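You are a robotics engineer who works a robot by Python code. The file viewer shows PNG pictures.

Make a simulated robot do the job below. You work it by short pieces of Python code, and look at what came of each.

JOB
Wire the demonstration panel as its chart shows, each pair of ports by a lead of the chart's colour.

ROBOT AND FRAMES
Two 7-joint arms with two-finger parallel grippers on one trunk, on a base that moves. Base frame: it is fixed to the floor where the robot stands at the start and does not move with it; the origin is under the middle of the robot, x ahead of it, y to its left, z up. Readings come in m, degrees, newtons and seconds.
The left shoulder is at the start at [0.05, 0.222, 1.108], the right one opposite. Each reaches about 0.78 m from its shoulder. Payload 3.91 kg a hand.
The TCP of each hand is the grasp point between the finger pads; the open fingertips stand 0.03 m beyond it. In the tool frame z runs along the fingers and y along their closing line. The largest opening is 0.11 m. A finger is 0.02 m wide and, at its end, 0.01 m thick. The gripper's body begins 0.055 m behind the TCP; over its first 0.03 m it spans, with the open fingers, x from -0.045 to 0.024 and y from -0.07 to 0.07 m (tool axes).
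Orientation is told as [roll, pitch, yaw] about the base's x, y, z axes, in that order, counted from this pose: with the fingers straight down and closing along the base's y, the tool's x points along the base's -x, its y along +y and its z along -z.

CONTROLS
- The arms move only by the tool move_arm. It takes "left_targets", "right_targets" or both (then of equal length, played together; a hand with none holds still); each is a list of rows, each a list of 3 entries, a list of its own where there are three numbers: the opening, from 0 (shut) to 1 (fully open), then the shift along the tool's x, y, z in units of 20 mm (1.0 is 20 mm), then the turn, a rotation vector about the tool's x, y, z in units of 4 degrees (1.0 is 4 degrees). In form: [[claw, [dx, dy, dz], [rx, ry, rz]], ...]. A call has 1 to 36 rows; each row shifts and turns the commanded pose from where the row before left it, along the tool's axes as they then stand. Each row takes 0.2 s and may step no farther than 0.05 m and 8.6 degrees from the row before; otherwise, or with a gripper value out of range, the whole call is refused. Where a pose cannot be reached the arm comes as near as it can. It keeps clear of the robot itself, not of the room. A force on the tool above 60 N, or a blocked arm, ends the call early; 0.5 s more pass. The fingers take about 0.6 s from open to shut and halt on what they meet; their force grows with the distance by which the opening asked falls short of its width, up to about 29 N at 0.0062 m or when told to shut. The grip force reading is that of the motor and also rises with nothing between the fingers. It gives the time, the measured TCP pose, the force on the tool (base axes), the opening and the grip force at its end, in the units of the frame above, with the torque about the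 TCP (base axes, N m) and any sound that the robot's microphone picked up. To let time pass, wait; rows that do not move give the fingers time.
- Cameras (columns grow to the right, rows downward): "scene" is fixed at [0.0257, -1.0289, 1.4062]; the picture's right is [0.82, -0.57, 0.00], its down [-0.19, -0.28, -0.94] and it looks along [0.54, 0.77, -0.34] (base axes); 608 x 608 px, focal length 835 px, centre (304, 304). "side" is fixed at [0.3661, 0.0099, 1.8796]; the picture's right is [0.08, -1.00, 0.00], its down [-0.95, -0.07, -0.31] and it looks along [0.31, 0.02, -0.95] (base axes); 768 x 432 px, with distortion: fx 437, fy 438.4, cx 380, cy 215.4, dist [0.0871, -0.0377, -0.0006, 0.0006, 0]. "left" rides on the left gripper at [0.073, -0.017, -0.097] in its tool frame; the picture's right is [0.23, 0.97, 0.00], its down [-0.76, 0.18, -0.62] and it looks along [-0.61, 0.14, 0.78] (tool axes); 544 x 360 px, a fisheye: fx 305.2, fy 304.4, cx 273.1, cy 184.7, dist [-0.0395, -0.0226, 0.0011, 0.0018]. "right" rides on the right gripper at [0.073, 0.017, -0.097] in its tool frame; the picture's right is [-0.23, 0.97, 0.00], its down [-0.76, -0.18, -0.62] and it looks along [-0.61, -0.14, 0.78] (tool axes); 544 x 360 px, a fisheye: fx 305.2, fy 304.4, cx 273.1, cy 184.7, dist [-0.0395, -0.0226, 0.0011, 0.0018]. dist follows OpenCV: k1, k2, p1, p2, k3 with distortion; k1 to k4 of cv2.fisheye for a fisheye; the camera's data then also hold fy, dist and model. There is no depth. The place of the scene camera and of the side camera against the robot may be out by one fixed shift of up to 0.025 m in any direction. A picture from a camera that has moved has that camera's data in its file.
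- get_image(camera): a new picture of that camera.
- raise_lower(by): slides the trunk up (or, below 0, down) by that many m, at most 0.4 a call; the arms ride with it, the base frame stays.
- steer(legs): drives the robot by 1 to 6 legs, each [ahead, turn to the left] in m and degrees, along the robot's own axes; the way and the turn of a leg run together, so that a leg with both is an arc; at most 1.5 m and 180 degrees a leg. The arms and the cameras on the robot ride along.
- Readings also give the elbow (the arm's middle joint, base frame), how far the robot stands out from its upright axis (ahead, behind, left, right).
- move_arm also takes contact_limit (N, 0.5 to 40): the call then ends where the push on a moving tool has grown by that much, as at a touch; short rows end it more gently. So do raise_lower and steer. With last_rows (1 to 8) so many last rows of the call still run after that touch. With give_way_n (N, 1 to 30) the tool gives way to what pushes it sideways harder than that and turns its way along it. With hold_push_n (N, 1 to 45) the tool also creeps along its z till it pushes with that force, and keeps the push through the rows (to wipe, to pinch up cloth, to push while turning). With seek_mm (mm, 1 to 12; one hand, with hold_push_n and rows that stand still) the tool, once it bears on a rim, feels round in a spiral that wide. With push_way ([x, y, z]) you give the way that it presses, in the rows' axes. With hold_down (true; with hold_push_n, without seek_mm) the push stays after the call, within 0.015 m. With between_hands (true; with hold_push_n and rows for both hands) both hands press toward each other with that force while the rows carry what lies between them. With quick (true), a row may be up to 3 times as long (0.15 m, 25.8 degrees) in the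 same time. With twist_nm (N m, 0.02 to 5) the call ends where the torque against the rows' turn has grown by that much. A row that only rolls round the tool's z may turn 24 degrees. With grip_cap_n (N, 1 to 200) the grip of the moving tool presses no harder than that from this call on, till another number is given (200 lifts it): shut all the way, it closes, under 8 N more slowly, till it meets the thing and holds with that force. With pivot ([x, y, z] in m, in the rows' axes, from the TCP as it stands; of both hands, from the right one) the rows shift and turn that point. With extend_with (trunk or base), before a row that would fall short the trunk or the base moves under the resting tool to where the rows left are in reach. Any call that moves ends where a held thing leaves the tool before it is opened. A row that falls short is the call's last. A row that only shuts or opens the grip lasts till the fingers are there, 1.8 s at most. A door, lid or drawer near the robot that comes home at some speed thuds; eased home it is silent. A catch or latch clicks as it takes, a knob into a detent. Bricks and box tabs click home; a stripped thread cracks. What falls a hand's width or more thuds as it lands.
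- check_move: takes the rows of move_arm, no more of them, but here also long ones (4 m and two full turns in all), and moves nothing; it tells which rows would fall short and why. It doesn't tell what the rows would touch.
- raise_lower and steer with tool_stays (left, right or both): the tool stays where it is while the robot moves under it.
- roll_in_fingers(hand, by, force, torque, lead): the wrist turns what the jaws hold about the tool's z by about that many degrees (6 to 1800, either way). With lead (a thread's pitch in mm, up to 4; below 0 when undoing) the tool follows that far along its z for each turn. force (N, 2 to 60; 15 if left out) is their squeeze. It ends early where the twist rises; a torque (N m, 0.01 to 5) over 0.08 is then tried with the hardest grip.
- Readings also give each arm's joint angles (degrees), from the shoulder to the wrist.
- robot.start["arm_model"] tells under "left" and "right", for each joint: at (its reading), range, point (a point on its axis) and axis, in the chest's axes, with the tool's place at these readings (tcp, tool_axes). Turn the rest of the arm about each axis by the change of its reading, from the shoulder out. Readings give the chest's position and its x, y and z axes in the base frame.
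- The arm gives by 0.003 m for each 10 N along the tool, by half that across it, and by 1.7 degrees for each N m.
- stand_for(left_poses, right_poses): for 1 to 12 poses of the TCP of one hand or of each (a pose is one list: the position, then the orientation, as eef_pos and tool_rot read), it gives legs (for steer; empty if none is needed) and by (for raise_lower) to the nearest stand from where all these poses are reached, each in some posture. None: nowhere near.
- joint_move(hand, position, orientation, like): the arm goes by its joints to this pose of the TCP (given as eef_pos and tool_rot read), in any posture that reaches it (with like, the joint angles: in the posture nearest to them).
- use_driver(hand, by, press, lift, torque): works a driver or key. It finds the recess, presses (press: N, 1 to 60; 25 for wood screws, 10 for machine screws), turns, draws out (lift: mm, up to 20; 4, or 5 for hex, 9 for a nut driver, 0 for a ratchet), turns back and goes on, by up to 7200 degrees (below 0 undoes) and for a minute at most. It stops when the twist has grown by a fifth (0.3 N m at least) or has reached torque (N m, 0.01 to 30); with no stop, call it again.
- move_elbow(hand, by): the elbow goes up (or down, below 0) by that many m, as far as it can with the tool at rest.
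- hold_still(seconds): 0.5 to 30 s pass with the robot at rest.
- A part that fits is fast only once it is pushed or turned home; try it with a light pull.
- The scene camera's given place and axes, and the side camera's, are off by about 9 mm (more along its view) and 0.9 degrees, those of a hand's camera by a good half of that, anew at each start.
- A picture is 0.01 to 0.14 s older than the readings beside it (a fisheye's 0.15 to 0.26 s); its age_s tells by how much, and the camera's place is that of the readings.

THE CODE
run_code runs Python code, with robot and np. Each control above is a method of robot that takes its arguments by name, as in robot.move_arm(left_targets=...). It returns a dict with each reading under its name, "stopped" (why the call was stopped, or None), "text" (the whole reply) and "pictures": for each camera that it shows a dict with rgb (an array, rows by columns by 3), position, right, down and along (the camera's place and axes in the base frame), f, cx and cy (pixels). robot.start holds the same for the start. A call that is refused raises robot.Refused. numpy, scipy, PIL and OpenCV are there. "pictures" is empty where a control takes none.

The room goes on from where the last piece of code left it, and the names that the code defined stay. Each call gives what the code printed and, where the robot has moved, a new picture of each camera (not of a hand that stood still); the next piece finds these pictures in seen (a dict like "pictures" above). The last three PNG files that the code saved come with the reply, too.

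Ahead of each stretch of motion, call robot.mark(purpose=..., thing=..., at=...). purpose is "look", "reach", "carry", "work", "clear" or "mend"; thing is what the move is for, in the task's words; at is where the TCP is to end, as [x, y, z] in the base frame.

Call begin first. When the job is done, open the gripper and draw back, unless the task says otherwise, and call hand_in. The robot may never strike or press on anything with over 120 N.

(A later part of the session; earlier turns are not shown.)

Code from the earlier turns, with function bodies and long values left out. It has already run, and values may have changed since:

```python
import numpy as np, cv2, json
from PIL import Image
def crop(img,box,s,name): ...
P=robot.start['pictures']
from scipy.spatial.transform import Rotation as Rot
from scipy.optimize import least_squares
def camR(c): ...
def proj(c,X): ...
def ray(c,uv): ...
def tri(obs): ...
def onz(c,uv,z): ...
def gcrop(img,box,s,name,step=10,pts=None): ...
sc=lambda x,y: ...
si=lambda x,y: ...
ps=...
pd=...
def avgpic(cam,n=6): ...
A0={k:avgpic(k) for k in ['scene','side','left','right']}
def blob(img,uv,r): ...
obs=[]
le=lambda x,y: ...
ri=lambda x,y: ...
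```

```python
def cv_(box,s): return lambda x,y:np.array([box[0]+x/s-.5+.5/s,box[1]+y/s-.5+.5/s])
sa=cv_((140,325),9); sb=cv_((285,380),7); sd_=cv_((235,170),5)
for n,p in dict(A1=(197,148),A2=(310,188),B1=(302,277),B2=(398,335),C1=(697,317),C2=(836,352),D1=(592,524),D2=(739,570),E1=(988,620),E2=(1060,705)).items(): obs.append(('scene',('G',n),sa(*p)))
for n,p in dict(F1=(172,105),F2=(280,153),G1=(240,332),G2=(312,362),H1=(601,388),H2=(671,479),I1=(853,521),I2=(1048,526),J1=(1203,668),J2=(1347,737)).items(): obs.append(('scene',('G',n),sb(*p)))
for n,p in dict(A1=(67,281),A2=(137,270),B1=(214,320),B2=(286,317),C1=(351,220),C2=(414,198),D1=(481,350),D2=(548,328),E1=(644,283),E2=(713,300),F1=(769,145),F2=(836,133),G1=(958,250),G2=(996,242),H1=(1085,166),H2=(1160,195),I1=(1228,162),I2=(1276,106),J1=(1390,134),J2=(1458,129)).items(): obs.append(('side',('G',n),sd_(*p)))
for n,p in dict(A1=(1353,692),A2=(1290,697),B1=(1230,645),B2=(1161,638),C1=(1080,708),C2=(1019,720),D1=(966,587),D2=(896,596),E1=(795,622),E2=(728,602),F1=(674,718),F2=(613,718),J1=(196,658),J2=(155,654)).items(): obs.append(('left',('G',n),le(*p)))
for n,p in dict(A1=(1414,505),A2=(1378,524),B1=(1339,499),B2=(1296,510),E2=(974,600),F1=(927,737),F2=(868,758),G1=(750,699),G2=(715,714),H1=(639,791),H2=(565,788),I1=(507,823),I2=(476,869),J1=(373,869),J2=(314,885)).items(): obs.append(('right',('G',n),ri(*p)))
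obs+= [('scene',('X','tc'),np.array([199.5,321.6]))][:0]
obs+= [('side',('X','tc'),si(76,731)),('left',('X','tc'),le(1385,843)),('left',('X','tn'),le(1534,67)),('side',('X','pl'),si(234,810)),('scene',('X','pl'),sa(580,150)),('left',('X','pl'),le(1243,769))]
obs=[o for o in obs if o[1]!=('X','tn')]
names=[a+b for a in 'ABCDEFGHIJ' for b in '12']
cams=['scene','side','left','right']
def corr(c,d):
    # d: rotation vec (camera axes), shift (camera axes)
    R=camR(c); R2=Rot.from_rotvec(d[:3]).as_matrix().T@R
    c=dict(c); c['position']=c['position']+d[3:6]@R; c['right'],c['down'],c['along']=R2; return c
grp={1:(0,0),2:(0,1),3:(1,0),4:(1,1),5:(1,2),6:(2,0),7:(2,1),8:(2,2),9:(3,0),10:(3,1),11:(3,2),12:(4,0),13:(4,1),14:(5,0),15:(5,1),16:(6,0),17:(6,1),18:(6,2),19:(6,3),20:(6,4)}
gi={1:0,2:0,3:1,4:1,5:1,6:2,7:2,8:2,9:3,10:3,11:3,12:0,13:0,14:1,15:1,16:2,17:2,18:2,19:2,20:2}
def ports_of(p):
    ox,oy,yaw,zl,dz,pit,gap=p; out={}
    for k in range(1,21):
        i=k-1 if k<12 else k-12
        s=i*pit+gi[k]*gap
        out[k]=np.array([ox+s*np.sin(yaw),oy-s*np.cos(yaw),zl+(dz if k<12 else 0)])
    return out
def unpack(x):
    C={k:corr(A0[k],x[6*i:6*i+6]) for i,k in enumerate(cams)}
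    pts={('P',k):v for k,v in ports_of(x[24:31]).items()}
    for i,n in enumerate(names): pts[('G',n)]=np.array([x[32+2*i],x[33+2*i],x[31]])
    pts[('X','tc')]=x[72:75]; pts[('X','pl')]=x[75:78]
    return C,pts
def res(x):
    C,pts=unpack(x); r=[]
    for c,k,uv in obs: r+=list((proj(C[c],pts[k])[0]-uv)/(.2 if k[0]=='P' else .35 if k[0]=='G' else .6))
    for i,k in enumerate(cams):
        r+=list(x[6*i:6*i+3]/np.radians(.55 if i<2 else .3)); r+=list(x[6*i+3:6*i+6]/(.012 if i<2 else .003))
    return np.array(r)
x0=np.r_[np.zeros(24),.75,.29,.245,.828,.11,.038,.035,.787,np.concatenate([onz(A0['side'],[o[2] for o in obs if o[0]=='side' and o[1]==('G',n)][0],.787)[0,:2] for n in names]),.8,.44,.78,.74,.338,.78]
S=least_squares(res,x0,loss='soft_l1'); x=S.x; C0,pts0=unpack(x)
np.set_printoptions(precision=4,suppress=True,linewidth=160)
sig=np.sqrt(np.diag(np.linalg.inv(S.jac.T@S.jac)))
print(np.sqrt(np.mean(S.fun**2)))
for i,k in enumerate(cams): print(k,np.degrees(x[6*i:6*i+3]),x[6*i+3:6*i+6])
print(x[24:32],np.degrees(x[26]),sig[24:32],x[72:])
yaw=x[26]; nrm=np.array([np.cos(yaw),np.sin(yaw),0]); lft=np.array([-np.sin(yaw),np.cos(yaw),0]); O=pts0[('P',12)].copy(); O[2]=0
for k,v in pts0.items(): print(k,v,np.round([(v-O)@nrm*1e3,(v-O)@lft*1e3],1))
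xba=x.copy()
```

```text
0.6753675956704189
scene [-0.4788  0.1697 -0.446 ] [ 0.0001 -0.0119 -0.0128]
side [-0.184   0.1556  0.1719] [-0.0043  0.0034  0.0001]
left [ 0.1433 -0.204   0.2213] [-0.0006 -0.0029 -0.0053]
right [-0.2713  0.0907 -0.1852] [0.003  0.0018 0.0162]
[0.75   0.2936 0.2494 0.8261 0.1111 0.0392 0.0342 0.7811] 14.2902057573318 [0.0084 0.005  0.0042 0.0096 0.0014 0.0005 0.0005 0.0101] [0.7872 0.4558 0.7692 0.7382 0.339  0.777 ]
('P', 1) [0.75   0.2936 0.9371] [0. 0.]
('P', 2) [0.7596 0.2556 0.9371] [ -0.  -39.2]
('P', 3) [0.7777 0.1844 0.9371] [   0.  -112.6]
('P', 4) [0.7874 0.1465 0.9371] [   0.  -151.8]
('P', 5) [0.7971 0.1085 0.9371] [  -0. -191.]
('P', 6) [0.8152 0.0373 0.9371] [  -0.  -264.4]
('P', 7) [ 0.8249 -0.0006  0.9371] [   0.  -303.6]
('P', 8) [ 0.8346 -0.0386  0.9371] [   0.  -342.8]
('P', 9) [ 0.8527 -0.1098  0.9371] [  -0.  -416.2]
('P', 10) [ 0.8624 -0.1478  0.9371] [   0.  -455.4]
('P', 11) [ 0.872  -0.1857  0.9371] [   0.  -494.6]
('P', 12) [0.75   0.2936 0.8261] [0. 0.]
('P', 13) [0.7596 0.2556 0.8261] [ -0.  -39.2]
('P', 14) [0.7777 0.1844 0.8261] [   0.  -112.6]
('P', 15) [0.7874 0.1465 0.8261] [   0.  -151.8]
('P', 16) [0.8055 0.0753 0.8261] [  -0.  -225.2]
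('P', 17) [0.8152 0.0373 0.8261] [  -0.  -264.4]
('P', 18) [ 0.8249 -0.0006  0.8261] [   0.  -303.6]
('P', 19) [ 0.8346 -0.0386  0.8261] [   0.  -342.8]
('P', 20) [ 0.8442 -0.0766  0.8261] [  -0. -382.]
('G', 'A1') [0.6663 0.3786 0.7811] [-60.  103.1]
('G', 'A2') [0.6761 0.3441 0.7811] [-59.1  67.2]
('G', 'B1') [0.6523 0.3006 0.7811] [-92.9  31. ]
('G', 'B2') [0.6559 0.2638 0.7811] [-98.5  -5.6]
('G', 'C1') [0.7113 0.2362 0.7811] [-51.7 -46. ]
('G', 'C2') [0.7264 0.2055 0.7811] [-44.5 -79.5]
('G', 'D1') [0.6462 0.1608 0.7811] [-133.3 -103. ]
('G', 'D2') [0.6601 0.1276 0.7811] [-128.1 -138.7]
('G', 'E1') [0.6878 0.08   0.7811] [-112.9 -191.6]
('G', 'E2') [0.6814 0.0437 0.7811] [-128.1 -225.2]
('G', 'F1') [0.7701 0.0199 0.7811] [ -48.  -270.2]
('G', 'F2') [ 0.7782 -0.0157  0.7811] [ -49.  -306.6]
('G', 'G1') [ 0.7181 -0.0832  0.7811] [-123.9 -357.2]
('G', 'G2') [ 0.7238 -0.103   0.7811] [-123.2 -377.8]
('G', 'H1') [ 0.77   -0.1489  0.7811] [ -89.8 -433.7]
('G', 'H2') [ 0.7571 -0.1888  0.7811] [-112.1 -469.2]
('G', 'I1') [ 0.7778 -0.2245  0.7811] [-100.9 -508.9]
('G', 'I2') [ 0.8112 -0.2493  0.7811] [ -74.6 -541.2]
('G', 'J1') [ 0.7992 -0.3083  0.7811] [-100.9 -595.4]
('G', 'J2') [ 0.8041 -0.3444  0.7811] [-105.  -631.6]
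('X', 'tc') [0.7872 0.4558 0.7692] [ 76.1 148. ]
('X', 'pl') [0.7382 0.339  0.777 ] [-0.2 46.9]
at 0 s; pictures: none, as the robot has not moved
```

```python
gcrop(A0['side']['rgb'],(230,290,630,432),4,'a.png')
gcrop(A0['scene']['rgb'],(0,0,220,360),3,'b.png')
gcrop(A0['right']['rgb'],(0,0,544,360),2,'c.png')
def pc(X): 
    X=np.atleast_2d(X); return np.c_[(X-O)@nrm,(X-O)@lft,X[:,2]]
print(pc(onz(C0['side'],[si(600,1380),si(1430,1232),si(76,731)],.775)))
print(pc(onz(C0['left'],[le(1534,67)],.775)))
print(pc(np.array([[0,0,0.]])))
print(onz(C0['side'],[(340,420),(418,425)],.2))
# cable lengths
def clen(c,pl,z=.777):
    X=onz(c,pl,z); return np.linalg.norm(np.diff(X,axis=0),axis=1).sum()
print('J',clen(C0['side'],[si(*p) for p in [(1216,825),(1230,930),(1243,1020),(1243,1100),(1262,1170),(1285,1196),(1312,1201),(1335,1180),(1338,1130),(1305,1020),(1290,920),(1271,820)]]))
print('A',clen(C0['left'],[le(*p) for p in [(1358,660),(1372,560),(1382,470),(1418,340),(1418,260),(1398,220),(1372,211),(1330,230),(1312,280),(1303,380),(1313,490),(1295,660)]]))
print('E',clen(C0['side'],[si(*p) for p in [(618,945),(626,1050),(625,1140),(606,1220),(600,1300),(615,1337),(640,1347),(665,1325),(685,1250),(684,1130),(683,1030),(673,960)]]))
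```

```text
[[-0.4021 -0.1348  0.775 ]
 [-0.4024 -0.6496  0.775 ]
 [ 0.0736  0.1452  0.775 ]]
[[-0.4009  0.1499  0.775 ]]
[[-0.7992 -0.0994  0.    ]]
[[ 0.1603  0.1351  0.2   ]
 [ 0.1649 -0.1344  0.2   ]]
J 0.5207735024860534
A 0.5213862811148969
E 0.5148158086375633
at 0 s; pictures: a.png, b.png, c.png
```

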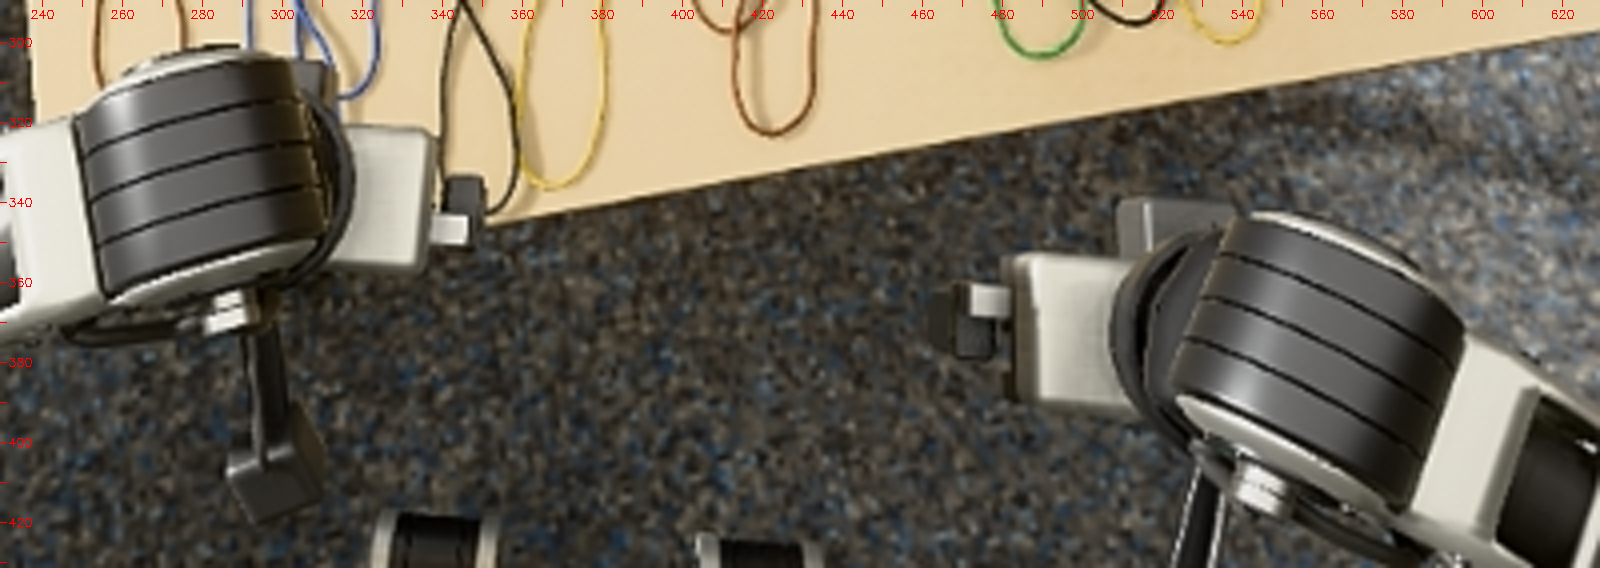

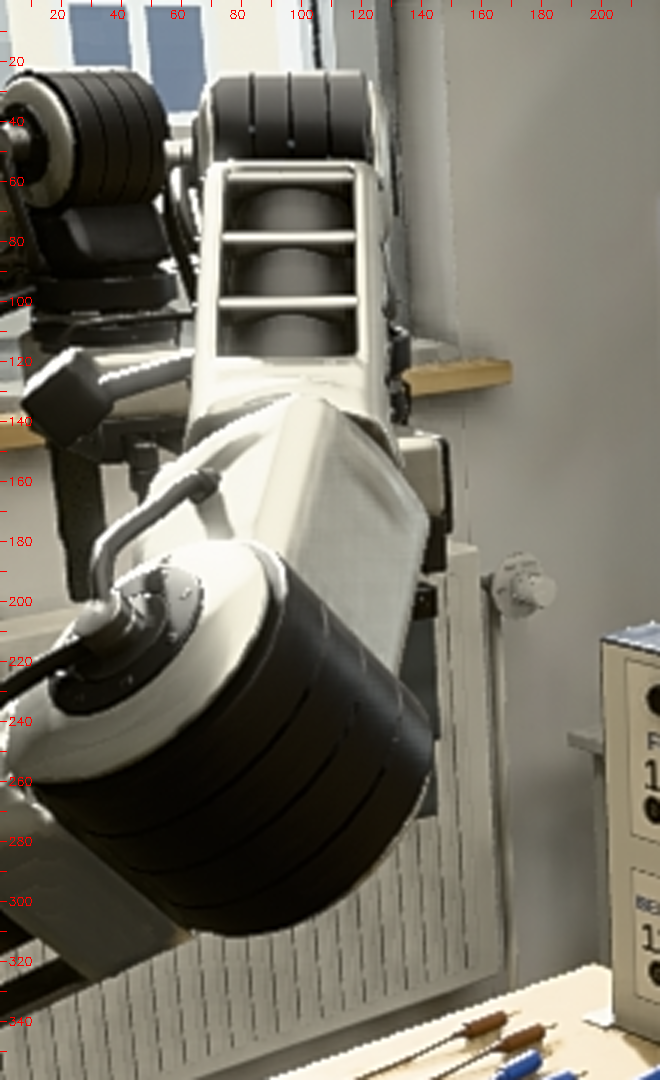

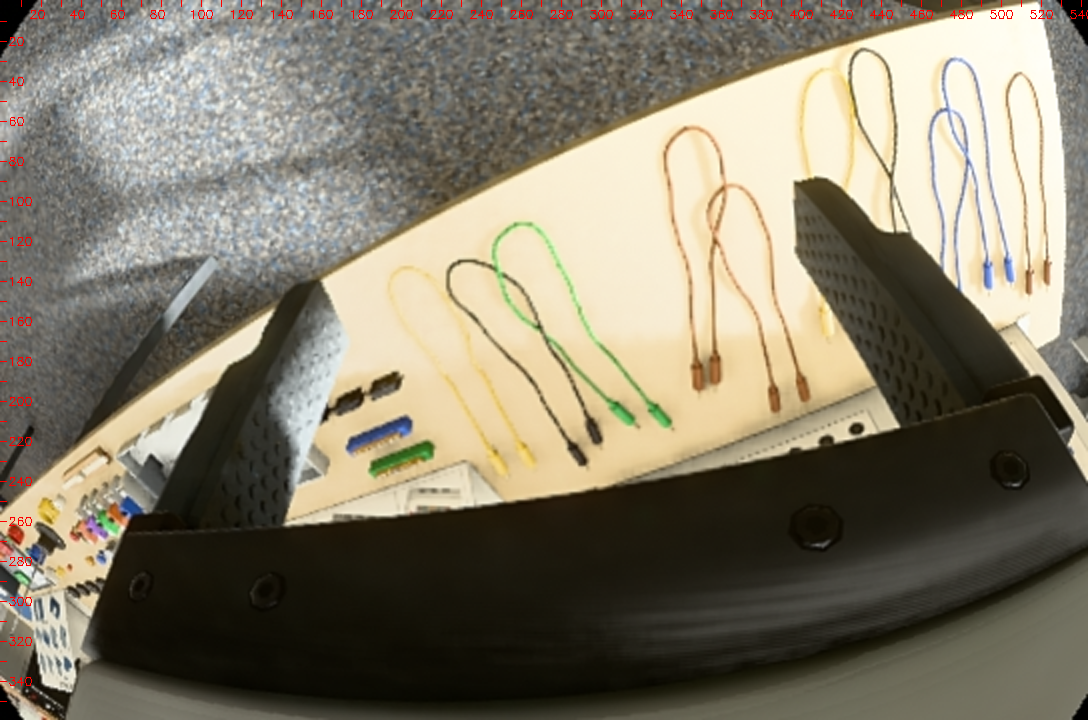

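```python
AM=robot.start['arm_model']
def fk(h,q):
    m=AM[h]; R=np.eye(3); t=np.zeros(3); pts=[]; axs=[]
    for i in range(7):
        p=np.array(m['point'][i]); a=np.array(m['axis'][i]); a=a/np.linalg.norm(a)
        pts.append(R@p+t); axs.append(R@a)
        Ri=Rot.from_rotvec(a*np.radians(q[i]-m['at'][i])).as_matrix()
        t=t+R@(p-Ri@p); R=R@Ri
    return R@np.array(m['tcp'])+t, R@np.array(m['tool_axes']).T, np.array(pts), np.array(axs)
R0=np.diag([-1.,1,-1])
def rpy2R(r): return Rot.from_euler('xyz',r,degrees=True).as_matrix()@R0
def R2rpy(R): return Rot.from_matrix(R@R0.T).as_euler('xyz',degrees=True)
def ik(h,p,R,q0,it=80):
    rg=np.array(AM[h]['range']); q=np.array(q0,float); lo=rg[:,0]+3; hi=rg[:,1]-3; lo[3]=15
    for _ in range(it):
        t,Rr,pts,axs=fk(h,q)
        e=np.r_[p-t,.2*Rot.from_matrix(R@Rr.T).as_rotvec()]
        if np.linalg.norm(e)<3e-4: break
        J=np.r_[np.cross(axs,t-pts).T,.2*axs.T]
        free=np.ones(7,bool)
        for _2 in range(2):
            Jf=J*free; dq=np.degrees(Jf.T@np.linalg.solve(Jf@Jf.T+1e-4*np.eye(6),e))
            free&=~(((q<=lo)&(dq<0))|((q>=hi)&(dq>0)))
        dq*=min(1,20/max(1e-9,np.abs(dq).max())); q=np.clip(q+dq,lo,hi)
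    return q,np.linalg.norm(e),pts[3]
def W(n,s,z): return O+n*nrm+s*lft+np.array([0,0,z])
def toolR(pitch,dyaw=0): return rpy2R([0,-pitch,np.degrees(yaw)+dyaw])
print(toolR(35))
def reach(h,bn,bs,hd,cz,n,s,z,pitch=38,dyaw=0):
    Rb=Rot.from_euler('z',np.degrees(yaw)+hd,degrees=True).as_matrix(); c=W(bn,bs,cz)
    p=Rb.T@(W(n,s,z)-c); R=Rb.T@toolR(pitch,dyaw); best=None
    for q0 in (AM[h]['at'],[40,20,-30,80,0,0,0],[60,60,-70,90,-60,60,-90]):
        q,e,el=ik(h,p,R,q0,50)
        if e<1e-3: return q,el[2]+cz
    return None
import time
t0=time.time()
for bn,bs,hd,cz in [(-.62,-.1,0,1.108),(-.60,-.1,15,1.108),(-.62,-.2,0,1.108),(-.62,-.15,15,1.108)]:
    print(bn,bs,hd,cz)
    for h in ('left','right'):
        for n,z in ((-.035,.955),(-.035,.845),(-.14,.805)):
            print(h[0],n,z,''.join('#' if reach(h,bn,bs,hd,cz,n,s,z) else '.' for s in np.arange(.1,-.66,-.05)))
print(time.time()-t0)
gcrop(A0['scene']['rgb'],(50,380,230,490),8,'a.png')
```

```text
[[-0.7938 -0.2468  0.5558]
 [-0.2022  0.9691  0.1416]
 [-0.5736  0.     -0.8192]]
-0.62 -0.1 0 1.108
l -0.035 0.955 #######.........
l -0.035 0.845 #######.........
l -0.14 0.805 ########........
r -0.035 0.955 ..##############
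r -0.035 0.845 ..##############
r -0.14 0.805 .###############
-0.6 -0.1 15 1.108
l -0.035 0.955 ######..........
l -0.035 0.845 ######..........
l -0.14 0.805 #######.........
r -0.035 0.955 ################
r -0.035 0.845 ################
r -0.14 0.805 ################
-0.62 -0.2 0 1.108
l -0.035 0.955 #########.......
l -0.035 0.845 #########.......
l -0.14 0.805 ##########......
r -0.035 0.955 ....############
r -0.035 0.845 ....############
r -0.14 0.805 ...#############
-0.62 -0.15 15 1.108
l -0.035 0.955 ######..........
l -0.035 0.845 ######..........
l -0.14 0.805 #######.........
r -0.035 0.955 .###############
r -0.035 0.845 .###############
r -0.14 0.805 ################
8.958409309387207
at 0 s; pictures: a.png
```

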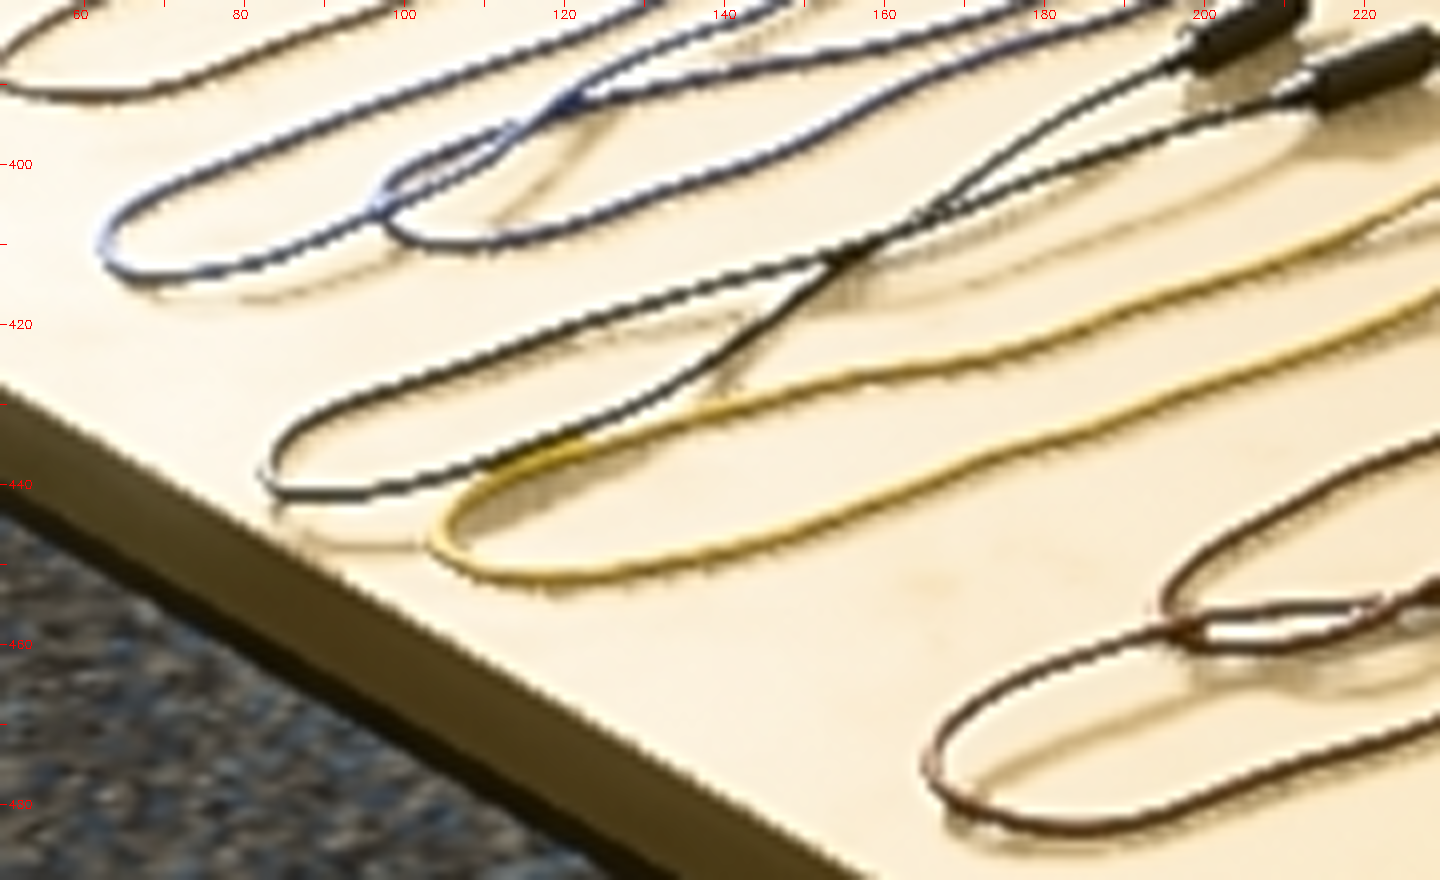

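```python
def pose(n,s,z,pitch=38,dy=0): return list(map(float,W(n,s,z)))+list(map(float,R2rpy(toolR(pitch,dy))))
test=[pose(-.12,-.632,.805),pose(-.035,-.495,.955),pose(-.035,0,.955),pose(-.035,0,.845),pose(-.08,.1,.805),pose(-.15,-.36,.805),pose(-.15,-.1,.805),pose(-.13,-.6,.805,dy=-60),pose(-.1,.08,.805,dy=45)]
for tt in (test,test[:7]):
    try:
        r=robot.stand_for(right_poses=tt); print(r['text'] if r else r)
    except Exception as e: print(e)
for bn,bs,hd,cz in [(-.60,-.1,15,1.108),(-.60,-.12,20,1.108),(-.62,-.09,18,1.07)]:
    print(bn,bs,hd,cz)
    for a in [(-.12,-.632,.805),(-.035,-.495,.955),(-.035,0,.955),(-.035,0,.845),(-.08,.1,.805),(-.15,-.36,.805),(-.15,-.1,.805),(-.13,-.6,.805,38,-60),(-.1,.08,.805,38,45)]:
        r=reach('right',bn,bs,hd,cz,*a); print(a,None if r is None else (np.round(r[0]),round(r[1],3)))
```

```text
legs: [[0.15, 0.0], [0.0, 60.0]]
by: 0.0
legs: [[0.15, 0.0], [0.0, 60.0]]
by: 0.0
-0.6 -0.1 15 1.108
(-0.12, -0.632, 0.805) (array([-62.,  66.,  46.,  89.,  83., -35.,  -7.]), np.float64(1.045))
(-0.035, -0.495, 0.955) (array([ 102.,   95., -101.,  104., -108.,   56., -151.]), np.float64(1.103))
(-0.035, 0, 0.955) (array([ 100.,   14., -105.,   86., -118.,   78.,  -88.]), np.float64(1.156))
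(-0.035, 0, 0.845) (array([  88.,   12., -109.,   81., -129.,   71.,  -82.]), np.float64(1.092))
(-0.08, 0.1, 0.805) (array([  84.,   -9., -114.,   62., -126.,   70.,  -78.]), np.float64(1.067))
(-0.15, -0.36, 0.805) (array([  81.,   88., -118.,  131., -161.,   54.,  -91.]), np.float64(1.094))
(-0.15, -0.1, 0.805) (array([  84.,   29., -116.,  117., -145.,   83.,  -62.]), np.float64(1.071))
(-0.13, -0.6, 0.805, 38, -60) (array([  99.,   95., -128.,  103., -141.,   66.,  -74.]), np.float64(1.094))
(-0.1, 0.08, 0.805, 38, 45) (array([  79.,   13., -105.,   85., -135.,   49., -117.]), np.float64(1.047))
-0.6 -0.12 20 1.108
(-0.12, -0.632, 0.805) (array([-62.,  55.,  52.,  94.,  77., -40.,  -6.]), np.float64(1.023))
(-0.035, -0.495, 0.955) (array([ 106.,  103., -103.,  109., -111.,   59., -149.]), np.float64(1.091))
(-0.035, 0, 0.955) (array([ 101.,   18., -105.,   88., -118.,   80.,  -85.]), np.float64(1.157))
(-0.035, 0, 0.845) (array([  88.,   16., -110.,   83., -129.,   73.,  -79.]), np.float64(1.093))
(-0.08, 0.1, 0.805) (array([  84.,   -6., -114.,   63., -125.,   71.,  -76.]), np.float64(1.068))
(-0.15, -0.36, 0.805) (array([-22.,  20.,  21., 134.,  16., -80.,  18.]), np.float64(0.843))
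(-0.15, -0.1, 0.805) (array([  84.,   31., -116.,  118., -144.,   85.,  -59.]), np.float64(1.072))
(-0.13, -0.6, 0.805, 38, -60) (array([ 104.,  104., -131.,  108., -144.,   69.,  -75.]), np.float64(1.082))
(-0.1, 0.08, 0.805, 38, 45) (array([  79.,   16., -105.,   87., -136.,   50., -113.]), np.float64(1.049))
-0.62 -0.09 18 1.07
(-0.12, -0.632, 0.805) (array([-62.,  63.,  56.,  87.,  85., -43., -10.]), np.float64(1.004))
(-0.035, -0.495, 0.955) (array([ 107.,   97.,  -99.,   99., -104.,   63., -158.]), np.float64(1.062))
(-0.035, 0, 0.955) (array([ 103.,   20., -102.,   86., -115.,   80.,  -92.]), np.float64(1.133))
(-0.035, 0, 0.845) (array([  92.,   19., -107.,   85., -126.,   73.,  -85.]), np.float64(1.074))
(-0.08, 0.1, 0.805) (array([  88.,   -1., -111.,   69., -124.,   72.,  -79.]), np.float64(1.054))
(-0.15, -0.36, 0.805) (array([  88.,   97., -116.,  132., -149.,   54., -103.]), np.float64(1.062))
(-0.15, -0.1, 0.805) (array([  88.,   37., -113.,  121., -141.,   83.,  -67.]), np.float64(1.055))
(-0.13, -0.6, 0.805, 38, -60) (array([ 105.,  102., -124.,  103., -138.,   70.,  -85.]), np.float64(1.048))
(-0.1, 0.08, 0.805, 38, 45) (array([  83.,   21., -102.,   90., -130.,   51., -121.]), np.float64(1.029))
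at 0 s; pictures: scene, side
```

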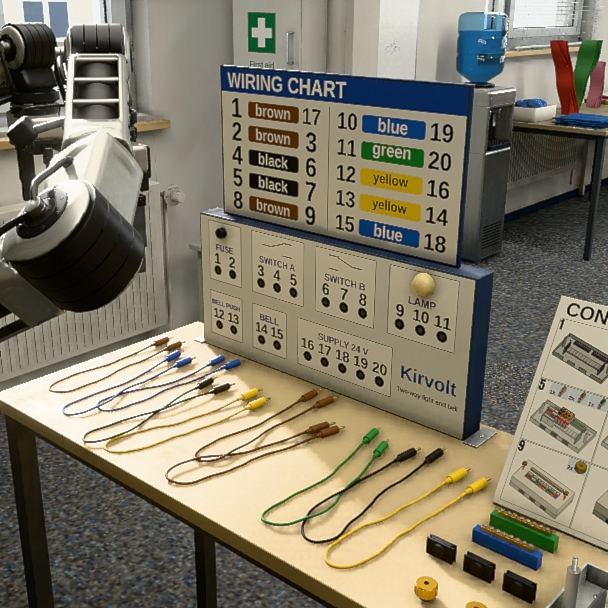

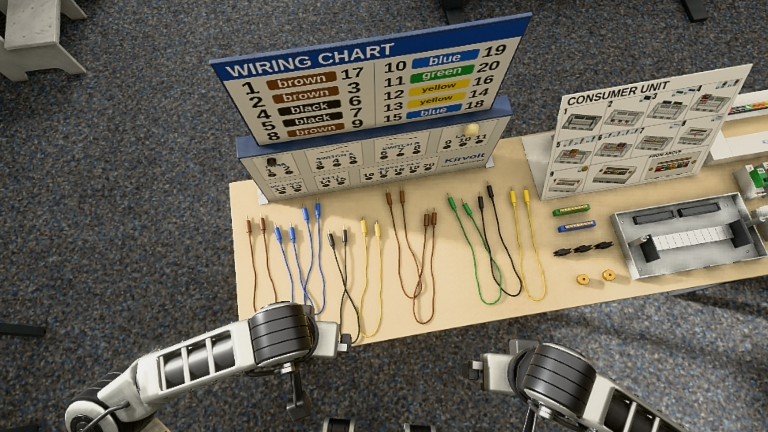

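```python
ST=dict(robot.start)
def cur(h='right'): return np.array(ST[h+'_eef_pos'],float),rpy2R(ST[h+'_tool_rot'])
def rows_from(p,R,wps,claw):
    rows=[]
    for i,(p2,R2) in enumerate(wps):
        c=claw[i] if hasattr(claw,'__len__') else claw
        rows.append([float(c),[float(v) for v in R.T@(p2-p)/.02],[float(v) for v in np.degrees(Rot.from_matrix(R.T@R2).as_rotvec())/4]]); p,R=p2,R2
    return rows
tour=[(-.08,-.05,.83),(-.065,-.046,.805),(-.035,-.152,.845),(-.15,-.225,.805),(-.035,-.039,.845),(-.12,-.632,.805),(-.13,-.6,.805,38,-60),(-.035,0,.845),(-.035,0,.955),(-.15,-.14,.805),(-.15,-.36,.805),(-.035,-.495,.955),(-.035,-.3,.955),(-.08,.1,.805)]
def virt(bn,bs,hd,a):
    Rb=Rot.from_euler('z',np.degrees(yaw)+hd,degrees=True).as_matrix(); c=W(bn,bs,0)
    return Rb.T@(W(*a[:3])-c),Rb.T@toolR(*(a[3:] if len(a)>3 else (38,0)))
for st in [(-.62,-.1,20),(-.64,-.11,30),(-.654,-.136,40)]:
    ps_=[virt(*st,a) for a in tour]
    r=robot.stand_for(right_poses=[list(map(float,p))+list(map(float,R2rpy(R))) for p,R in ps_[2:]]); print(st,r['text'])
    try:
        r=robot.check_move(right_targets=rows_from(*cur(),ps_,1)); print(r['text'])
    except Exception as e: print(e)
```

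```text
(-0.62, -0.1, 20) legs: [[0.075, 0.0]]
by: 0.0
right hand would fall short: row 6 (row 6: joint 7 at its end (1 is at the shoulder); short by 0.032 m and 0.0 degrees; another posture of the arm reaches the last pose; with extend_with the robot looks for a place from which the rows are in reach)
(-0.64, -0.11, 30) legs: []
by: -0.1
right hand would fall short: row 6 (row 6: joint 7 at its end (1 is at the shoulder); short by 0.047 m and 0.0 degrees; another posture of the arm reaches the last pose; with extend_with the robot looks for a place from which the rows are in reach)
(-0.654, -0.136, 40) legs: []
by: 0.0
every row is in reach
at 0 s; pictures: scene, side
```

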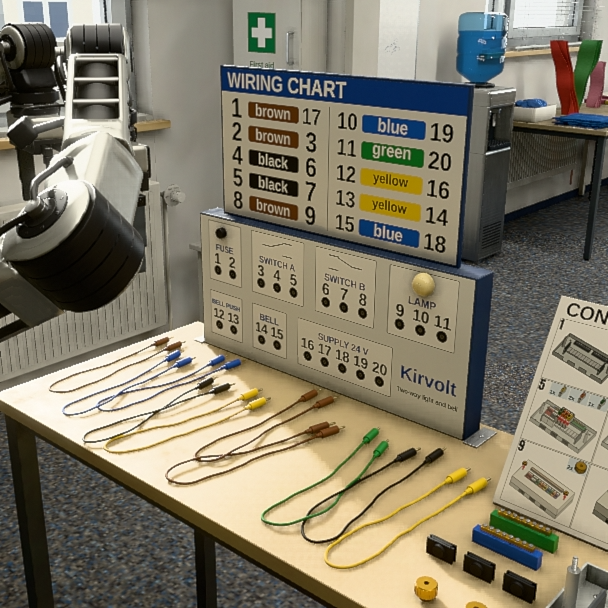

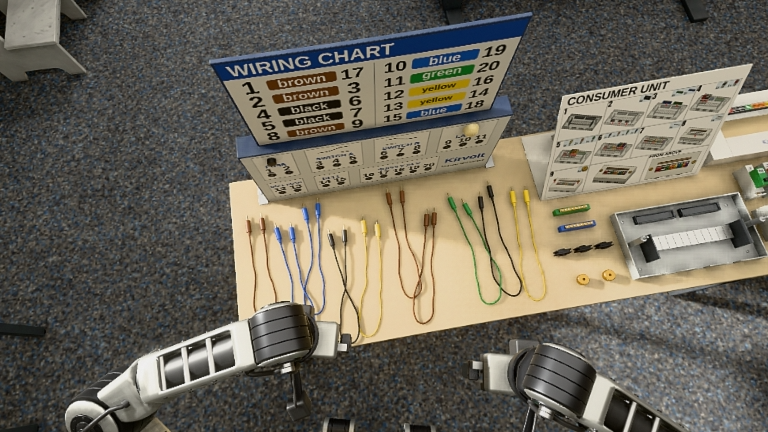

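```python
tour2=tour+[(-.1,.08,.805,38,45),(-.035,-.416,.955),(-.2,-.3,.805),(-.1,-.5,1.05),(-.12,-.54,.805,38,10),(-.12,-.47,.805,38,15),(-.15,-.1,1.05),(-.035,-.382,.845)]
st=(-.655,-.125,41)
r=robot.check_move(right_targets=rows_from(*cur(),[virt(*st,a) for a in tour2[:15]],1)); print(r['text'])
r2=robot.check_move(right_targets=rows_from(*cur(),[virt(*st,a) for a in tour2[:3]+tour2[15:]],1)); print(r2['text'])
def upd(r):
    for k,v in r.items():
        if k not in('pictures',): ST[k]=v
    return r
if 'every row' in r['text']:
    robot.mark(purpose='reach',thing='demonstration panel and leads',at=[0.50,0.19,1.18])
    r=upd(robot.steer(legs=[[0.125,0],[0.025,55]])); print(r['text'])
```

```text
every row is in reach
right hand would fall short: row 5, 6, 7, 8, 9 (row 5: joint 2, 3, 4, 5 at its end (1 is at the shoulder); short by 0.011 m and 1.0 degrees; another posture of the arm reaches the last pose; with extend_with the robot looks for a place from which the rows are in reach)
t: 3.9
left_eef_pos: [0.2622, 0.3981, 1.1751]
left_tool_rot: [0.1, -0.1, 55.2]
left_contact_force: [-0.5, -0.5, -0.5]
left_wrist_torque: [-0.01, -0.03, 0.02]
left_opening: 0.11
left_grip_force: 0.1
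left_joint angles: [117.8, 31.9, -76.3, 93.1, -62.4, 115.2, -109.5]
left_elbow: [0.0111, 0.4495, 1.2329]
right_eef_pos: [0.5048, 0.1983, 1.1822]
right_tool_rot: [0.0, -0.1, 55.2]
right_contact_force: [-0.2, 0.2, 0.1]
right_wrist_torque: [-0.03, 0.02, 0.01]
right_opening: 0.1096
right_grip_force: 0.0
right_joint angles: [124.4, 43.4, -81.8, 99.7, -57.2, 115.2, -114.3]
right_elbow: [0.6216, -0.0301, 1.2414]
trunk travel left (down, up): [-0.35, 0.132]
robot x, y, heading: [0.1467, 0.0132, 55.4]
stands out: [0.428, 0.293, 0.43, 0.478]
chest position: [0.1481, 0.0102, 1.1085]
chest axes: [[0.5711, 0.8209, 0.0], [-0.8209, 0.5711, 0.0], [0.0, 0.0, 1.0]]
at 4 s; pictures: scene, right, left, side
```

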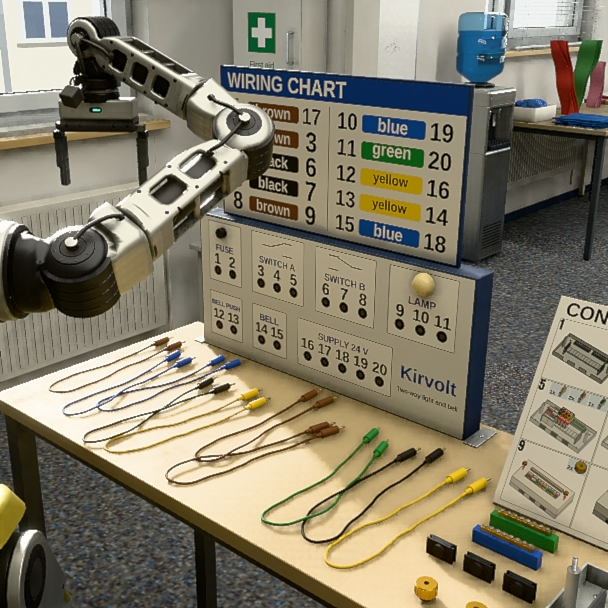

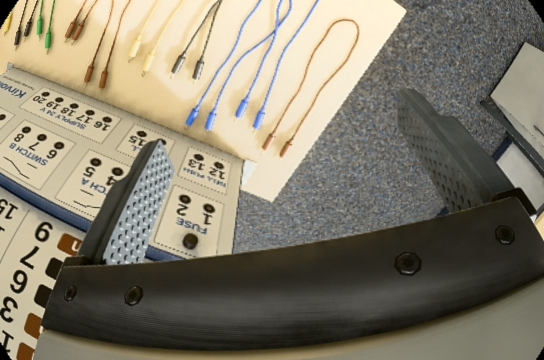

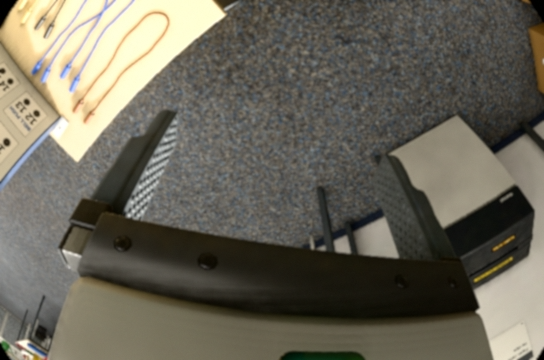

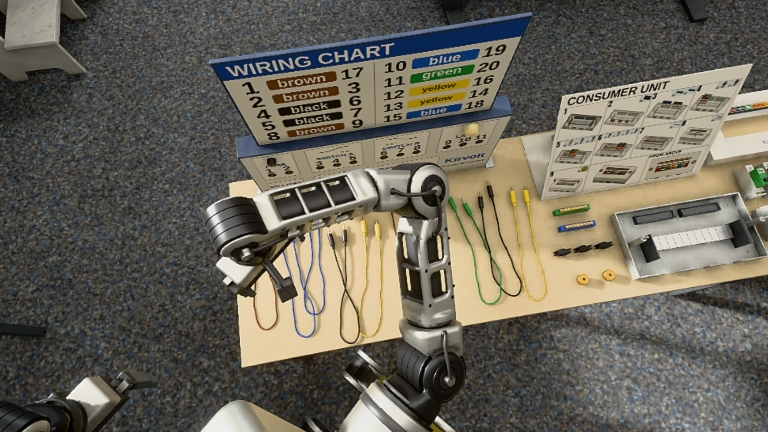

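```python
A1={k:avgpic(k) for k in ['scene','side','right']}
def ortho(c,fn,us,vs):
    U,V=np.meshgrid(us,vs); X=fn(U.ravel(),V.ravel()); uv=proj(c,X).astype(np.float32)
    front=((X-c['position'])@c['along'])>0.01; uv[~front]=-10
    return cv2.remap(c['rgb'],uv[:,0].reshape(U.shape),uv[:,1].reshape(U.shape),cv2.INTER_CUBIC)
def Wv(n,s,z):
    n,s,z=np.broadcast_arrays(n,s,z); return O+n[:,None]*nrm+s[:,None]*lft+z[:,None]*np.array([0,0,1.])
def label(im,us,vs,step=.02,grid=False):
    im=np.ascontiguousarray(im)
    for u in np.arange(np.ceil(min(us)/step)*step,max(us),step):
        X=int(round((u-us[0])/(us[1]-us[0]))); cv2.line(im,(X,0),(X,im.shape[0] if grid else 8),(255,0,0),1); cv2.putText(im,'%d'%round(u*1e3),(X-12,20),cv2.FONT_HERSHEY_SIMPLEX,.38,(255,0,0),1)
    for v in np.arange(np.ceil(min(vs)/step)*step,max(vs),step):
        Y=int(round((v-vs[0])/(vs[1]-vs[0]))); cv2.line(im,(0,Y),(im.shape[1] if grid else 8,Y),(255,0,0),1); cv2.putText(im,'%d'%round(v*1e3),(10,Y+4),cv2.FONT_HERSHEY_SIMPLEX,.38,(255,0,0),1)
    return im
def table_view(c,s0,s1,n0,n1,z,res=.0005,name=None,step=.02,pts=()):
    us=np.arange(s0,s1,-res); vs=np.arange(n0,n1,-res)
    im=label(ortho(c,lambda u,v:Wv(v,u,z),us,vs),us,vs,step)
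    for n_,s_ in pts: cv2.drawMarker(im,(int(round((s0-s_)/res)),int(round((n0-n_)/res))),(255,0,255),cv2.MARKER_CROSS,11,1)
    if name: Image.fromarray(im).save(name)
    return im
def panel_view(c,s0,s1,z0,z1,res=.0005,name=None,step=.02,n=0.,pts=()):
    us=np.arange(s0,s1,-res); vs=np.arange(z0,z1,-res)
    im=label(ortho(c,lambda u,v:Wv(n,u,v),us,vs),us,vs,step)
    for s_,z_ in pts: cv2.drawMarker(im,(int(round((s0-s_)/res)),int(round((z0-z_)/res))),(255,0,255),cv2.MARKER_CROSS,11,1)
    if name: Image.fromarray(im).save(name)
    return im
PP=[pc(pts0[('P',k)])[0][1:] for k in range(1,21)]
_=panel_view(A1['right'],.08,-.56,1.05,.76,name='a.png',pts=PP)
_=table_view(A1['right'],.17,-.56,.02,-.3,.781,name='b.png',pts=[pc(pts0[('G',k)])[0][:2] for k in names])
_=gcrop(A1['right']['rgb'],(0,0,544,360),3,'c.png')
```

```text
at 4 s; pictures: a.png, b.png, c.png
```

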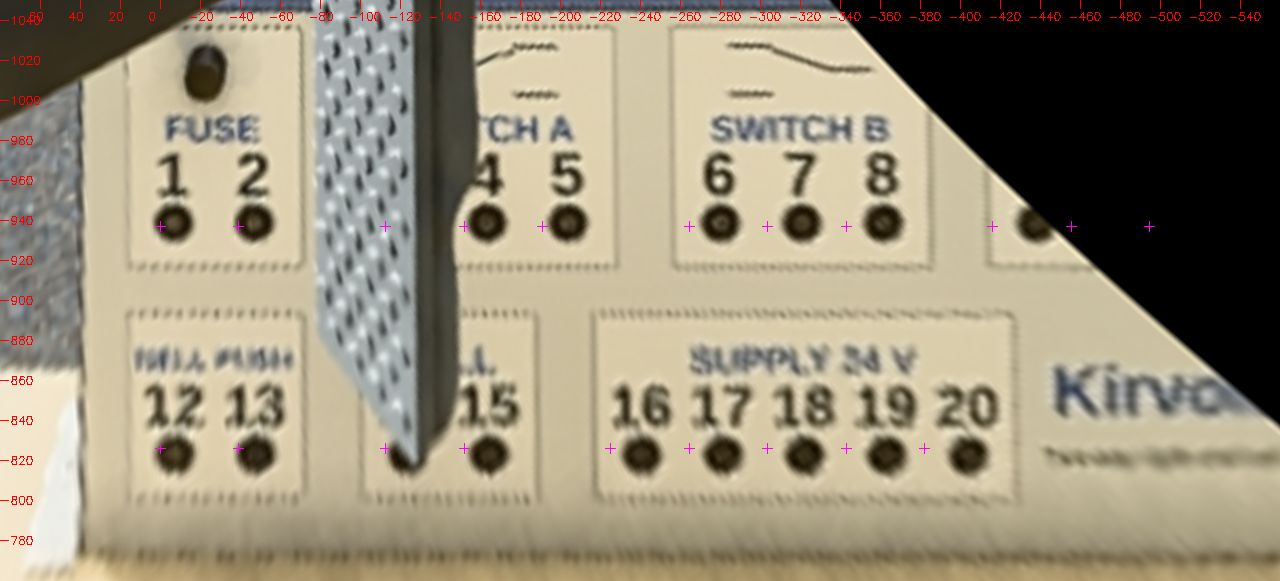

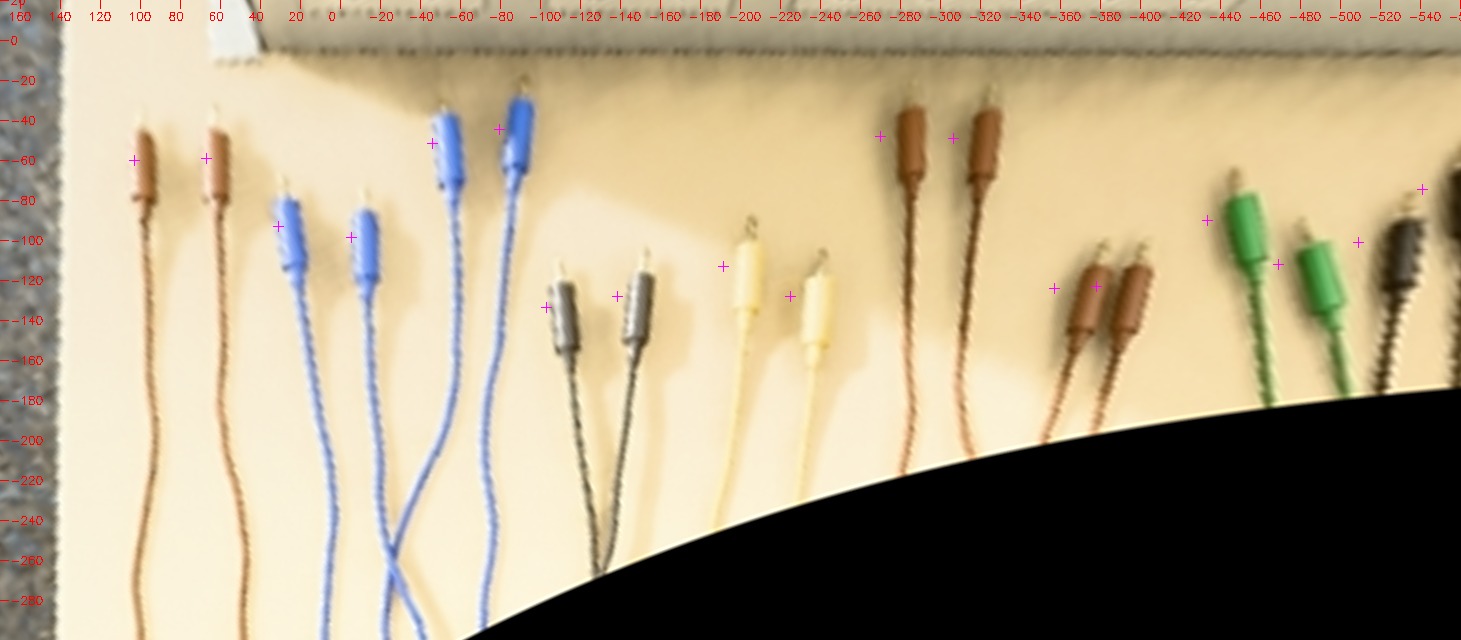

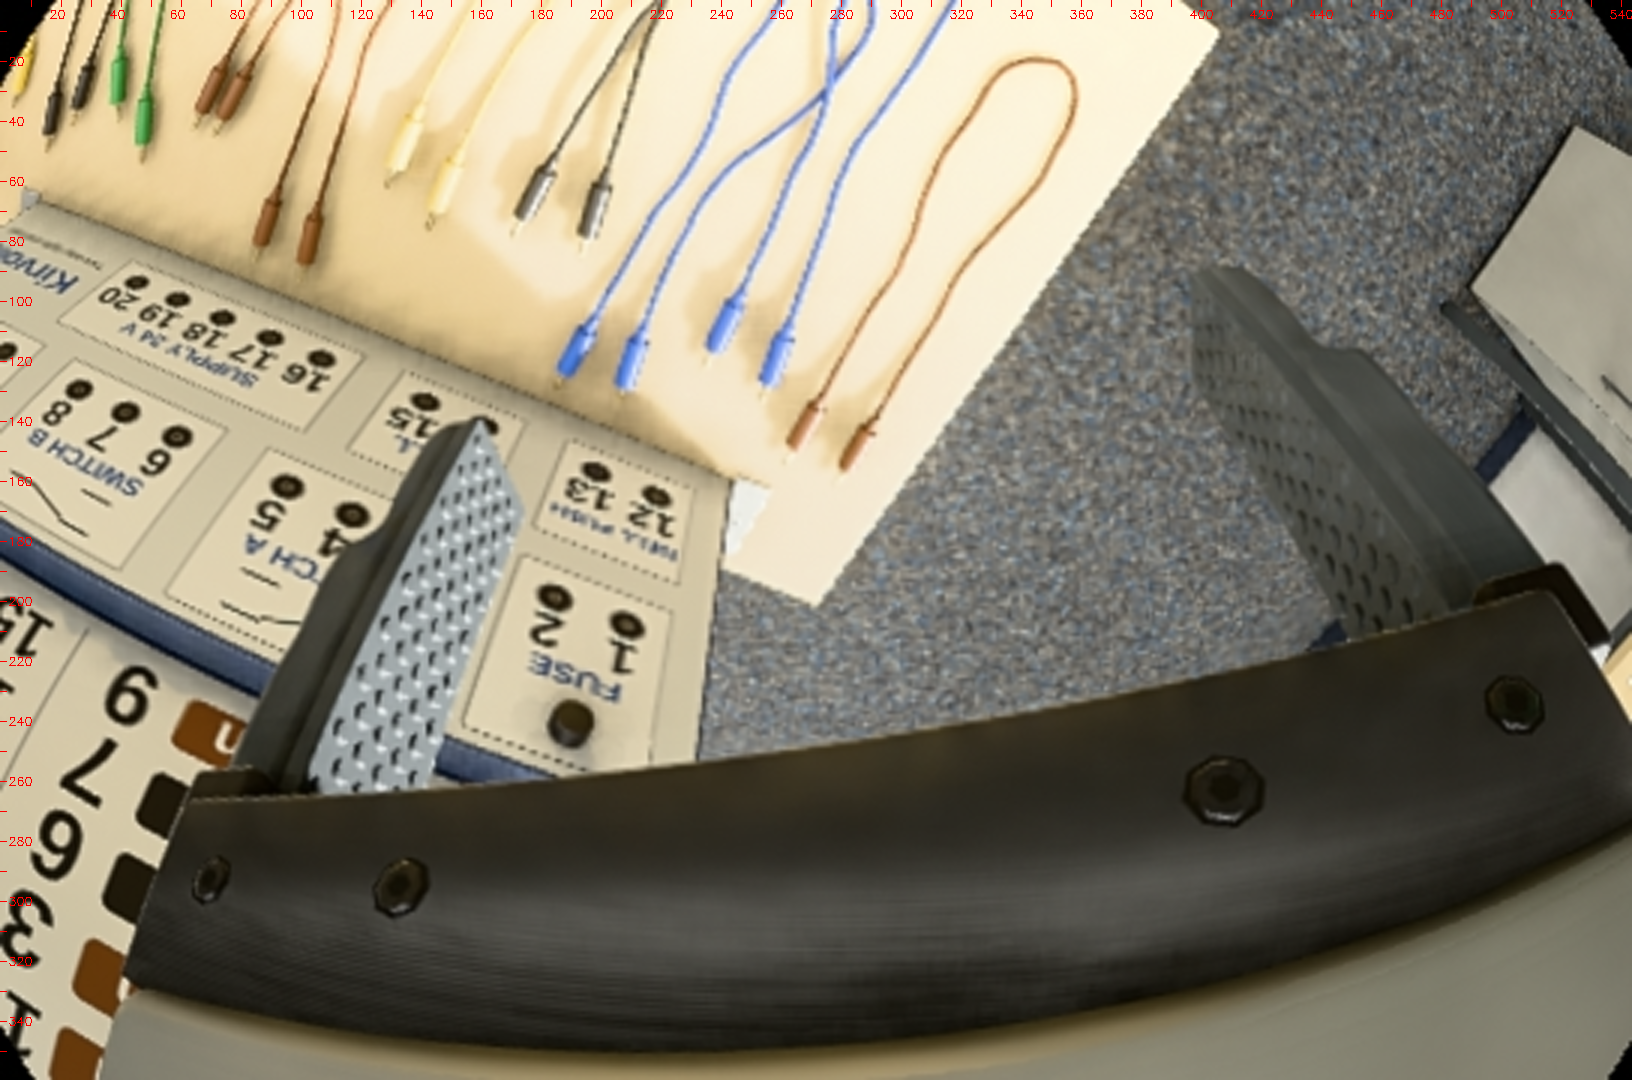

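```python
from scipy.spatial.transform import Slerp
from scipy.interpolate import PchipInterpolator, CubicSpline
def path(p0,R0_,wps,v=.036,w=6.5,minrows=1):
    # smooth path through waypoints, eased at both ends
    Ps=np.array([p0]+[a[0] for a in wps]); Rs=Rot.from_matrix(np.array([R0_]+[a[1] for a in wps]))
    d=np.linalg.norm(np.diff(Ps,axis=0),axis=1); an=np.degrees((Rs[:-1].inv()*Rs[1:]).magnitude())
    cost=np.maximum(np.maximum(d/v,an/w),1e-3); T=np.r_[0,np.cumsum(cost)]
    Q=np.c_[(Ps-O)@nrm,(Ps-O)@lft,Ps[:,2]]
    f=PchipInterpolator(T,Q); sl=Slerp(T,Rs)
    N=max(minrows,int(np.ceil(T[-1]*1.1+.5)))
    while True:
        u=np.arange(0,N+1)/N; e=min(.45,1.5/N); 
        tt=np.where(u<e,u*u/(2*e),np.where(u>1-e,1-e-(1-u)**2/(2*e),u-e/2))/(1-e)*T[-1]; tt=np.clip(tt,0,T[-1])
        q=f(tt); X=Wv(q[:,0],q[:,1],q[:,2]); RR=sl(tt)
        if np.linalg.norm(np.diff(X,axis=0),axis=1).max()<min(.048,v*1.35) and np.degrees((RR[:-1].inv()*RR[1:]).magnitude()).max()<8.3: break
        N+=1
    return [(X[i],RR[i].as_matrix()) for i in range(1,N+1)]
CL=[1.0]
def brief(r):
    p,R=cur(); a=R2rpy(R); F=np.array(ST['right_contact_force'])
    print('t',ST['t'],'nsz',np.round(pc(p)[0]*1e3,1),'rpy',np.round([a[0],a[1],a[2]-np.degrees(yaw)],1),'F',np.round([F@nrm,F@lft,F[2]],1),'open',ST['right_opening'],'grip',ST['right_grip_force'],'stop',r['stopped'])
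    known=('t:','left_','right_','trunk','robot x','stands','chest')
    for l in r['text'].split('\n'):
        if l.strip() and not l.startswith(known): print('   >',l)
def go(wps,claw=None,v=.036,w=6.5,check=True,minrows=1,cspan=(0,1),pre=(),**kw):
    p,R=cur(); pts=path(p,R,wps,v,w,minrows); N=len(pts)
    c1=CL[0] if claw is None else claw
    cl=[CL[0]+(c1-CL[0])*np.clip(((i+1)/N-cspan[0])/(cspan[1]-cspan[0]),0,1) for i in range(N)]
    rows=list(pre)+rows_from(p,R,pts,cl)
    if check:
        t=robot.check_move(right_targets=rows)['text']
        if 'every row' not in t: print(t); raise Exception('not in reach')
    r=upd(robot.move_arm(right_targets=rows,**kw)); CL[0]=c1; brief(r); return r
def TP(n,s,z,pitch=40,dy=0): return (W(n,s,z),toolR(pitch,dy))
robot.mark(purpose='reach',thing='blue lead, first plug',at=list(map(float,W(-.17,-.05,.95))))
r=go([TP(-.17,-.05,.95)],claw=.026/.11)
print(ST['right_joint angles'],ST['right_elbow'],ST['chest position'])
A2=avgpic('right')
_=gcrop(A2['rgb'],(0,0,544,360),3,'c.png')
```

```text
t 6.4 nsz [-170.2  -50.1  951.3] rpy [ -0.1 -39.8   0. ] F [-0.4 -0.2 -0.4] open 0.026 grip 0.0 stop None
   > right joints allow a turn about the tool's z of: [240.0, -120.0]
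[109.8, 52.2, -114.2, 131.5, -121.2, 95.7, -60.1] [0.6488, -0.0523, 1.1644] [0.1484, 0.0107, 1.1063]
at 6 s; pictures: scene, right, side, c.png
```

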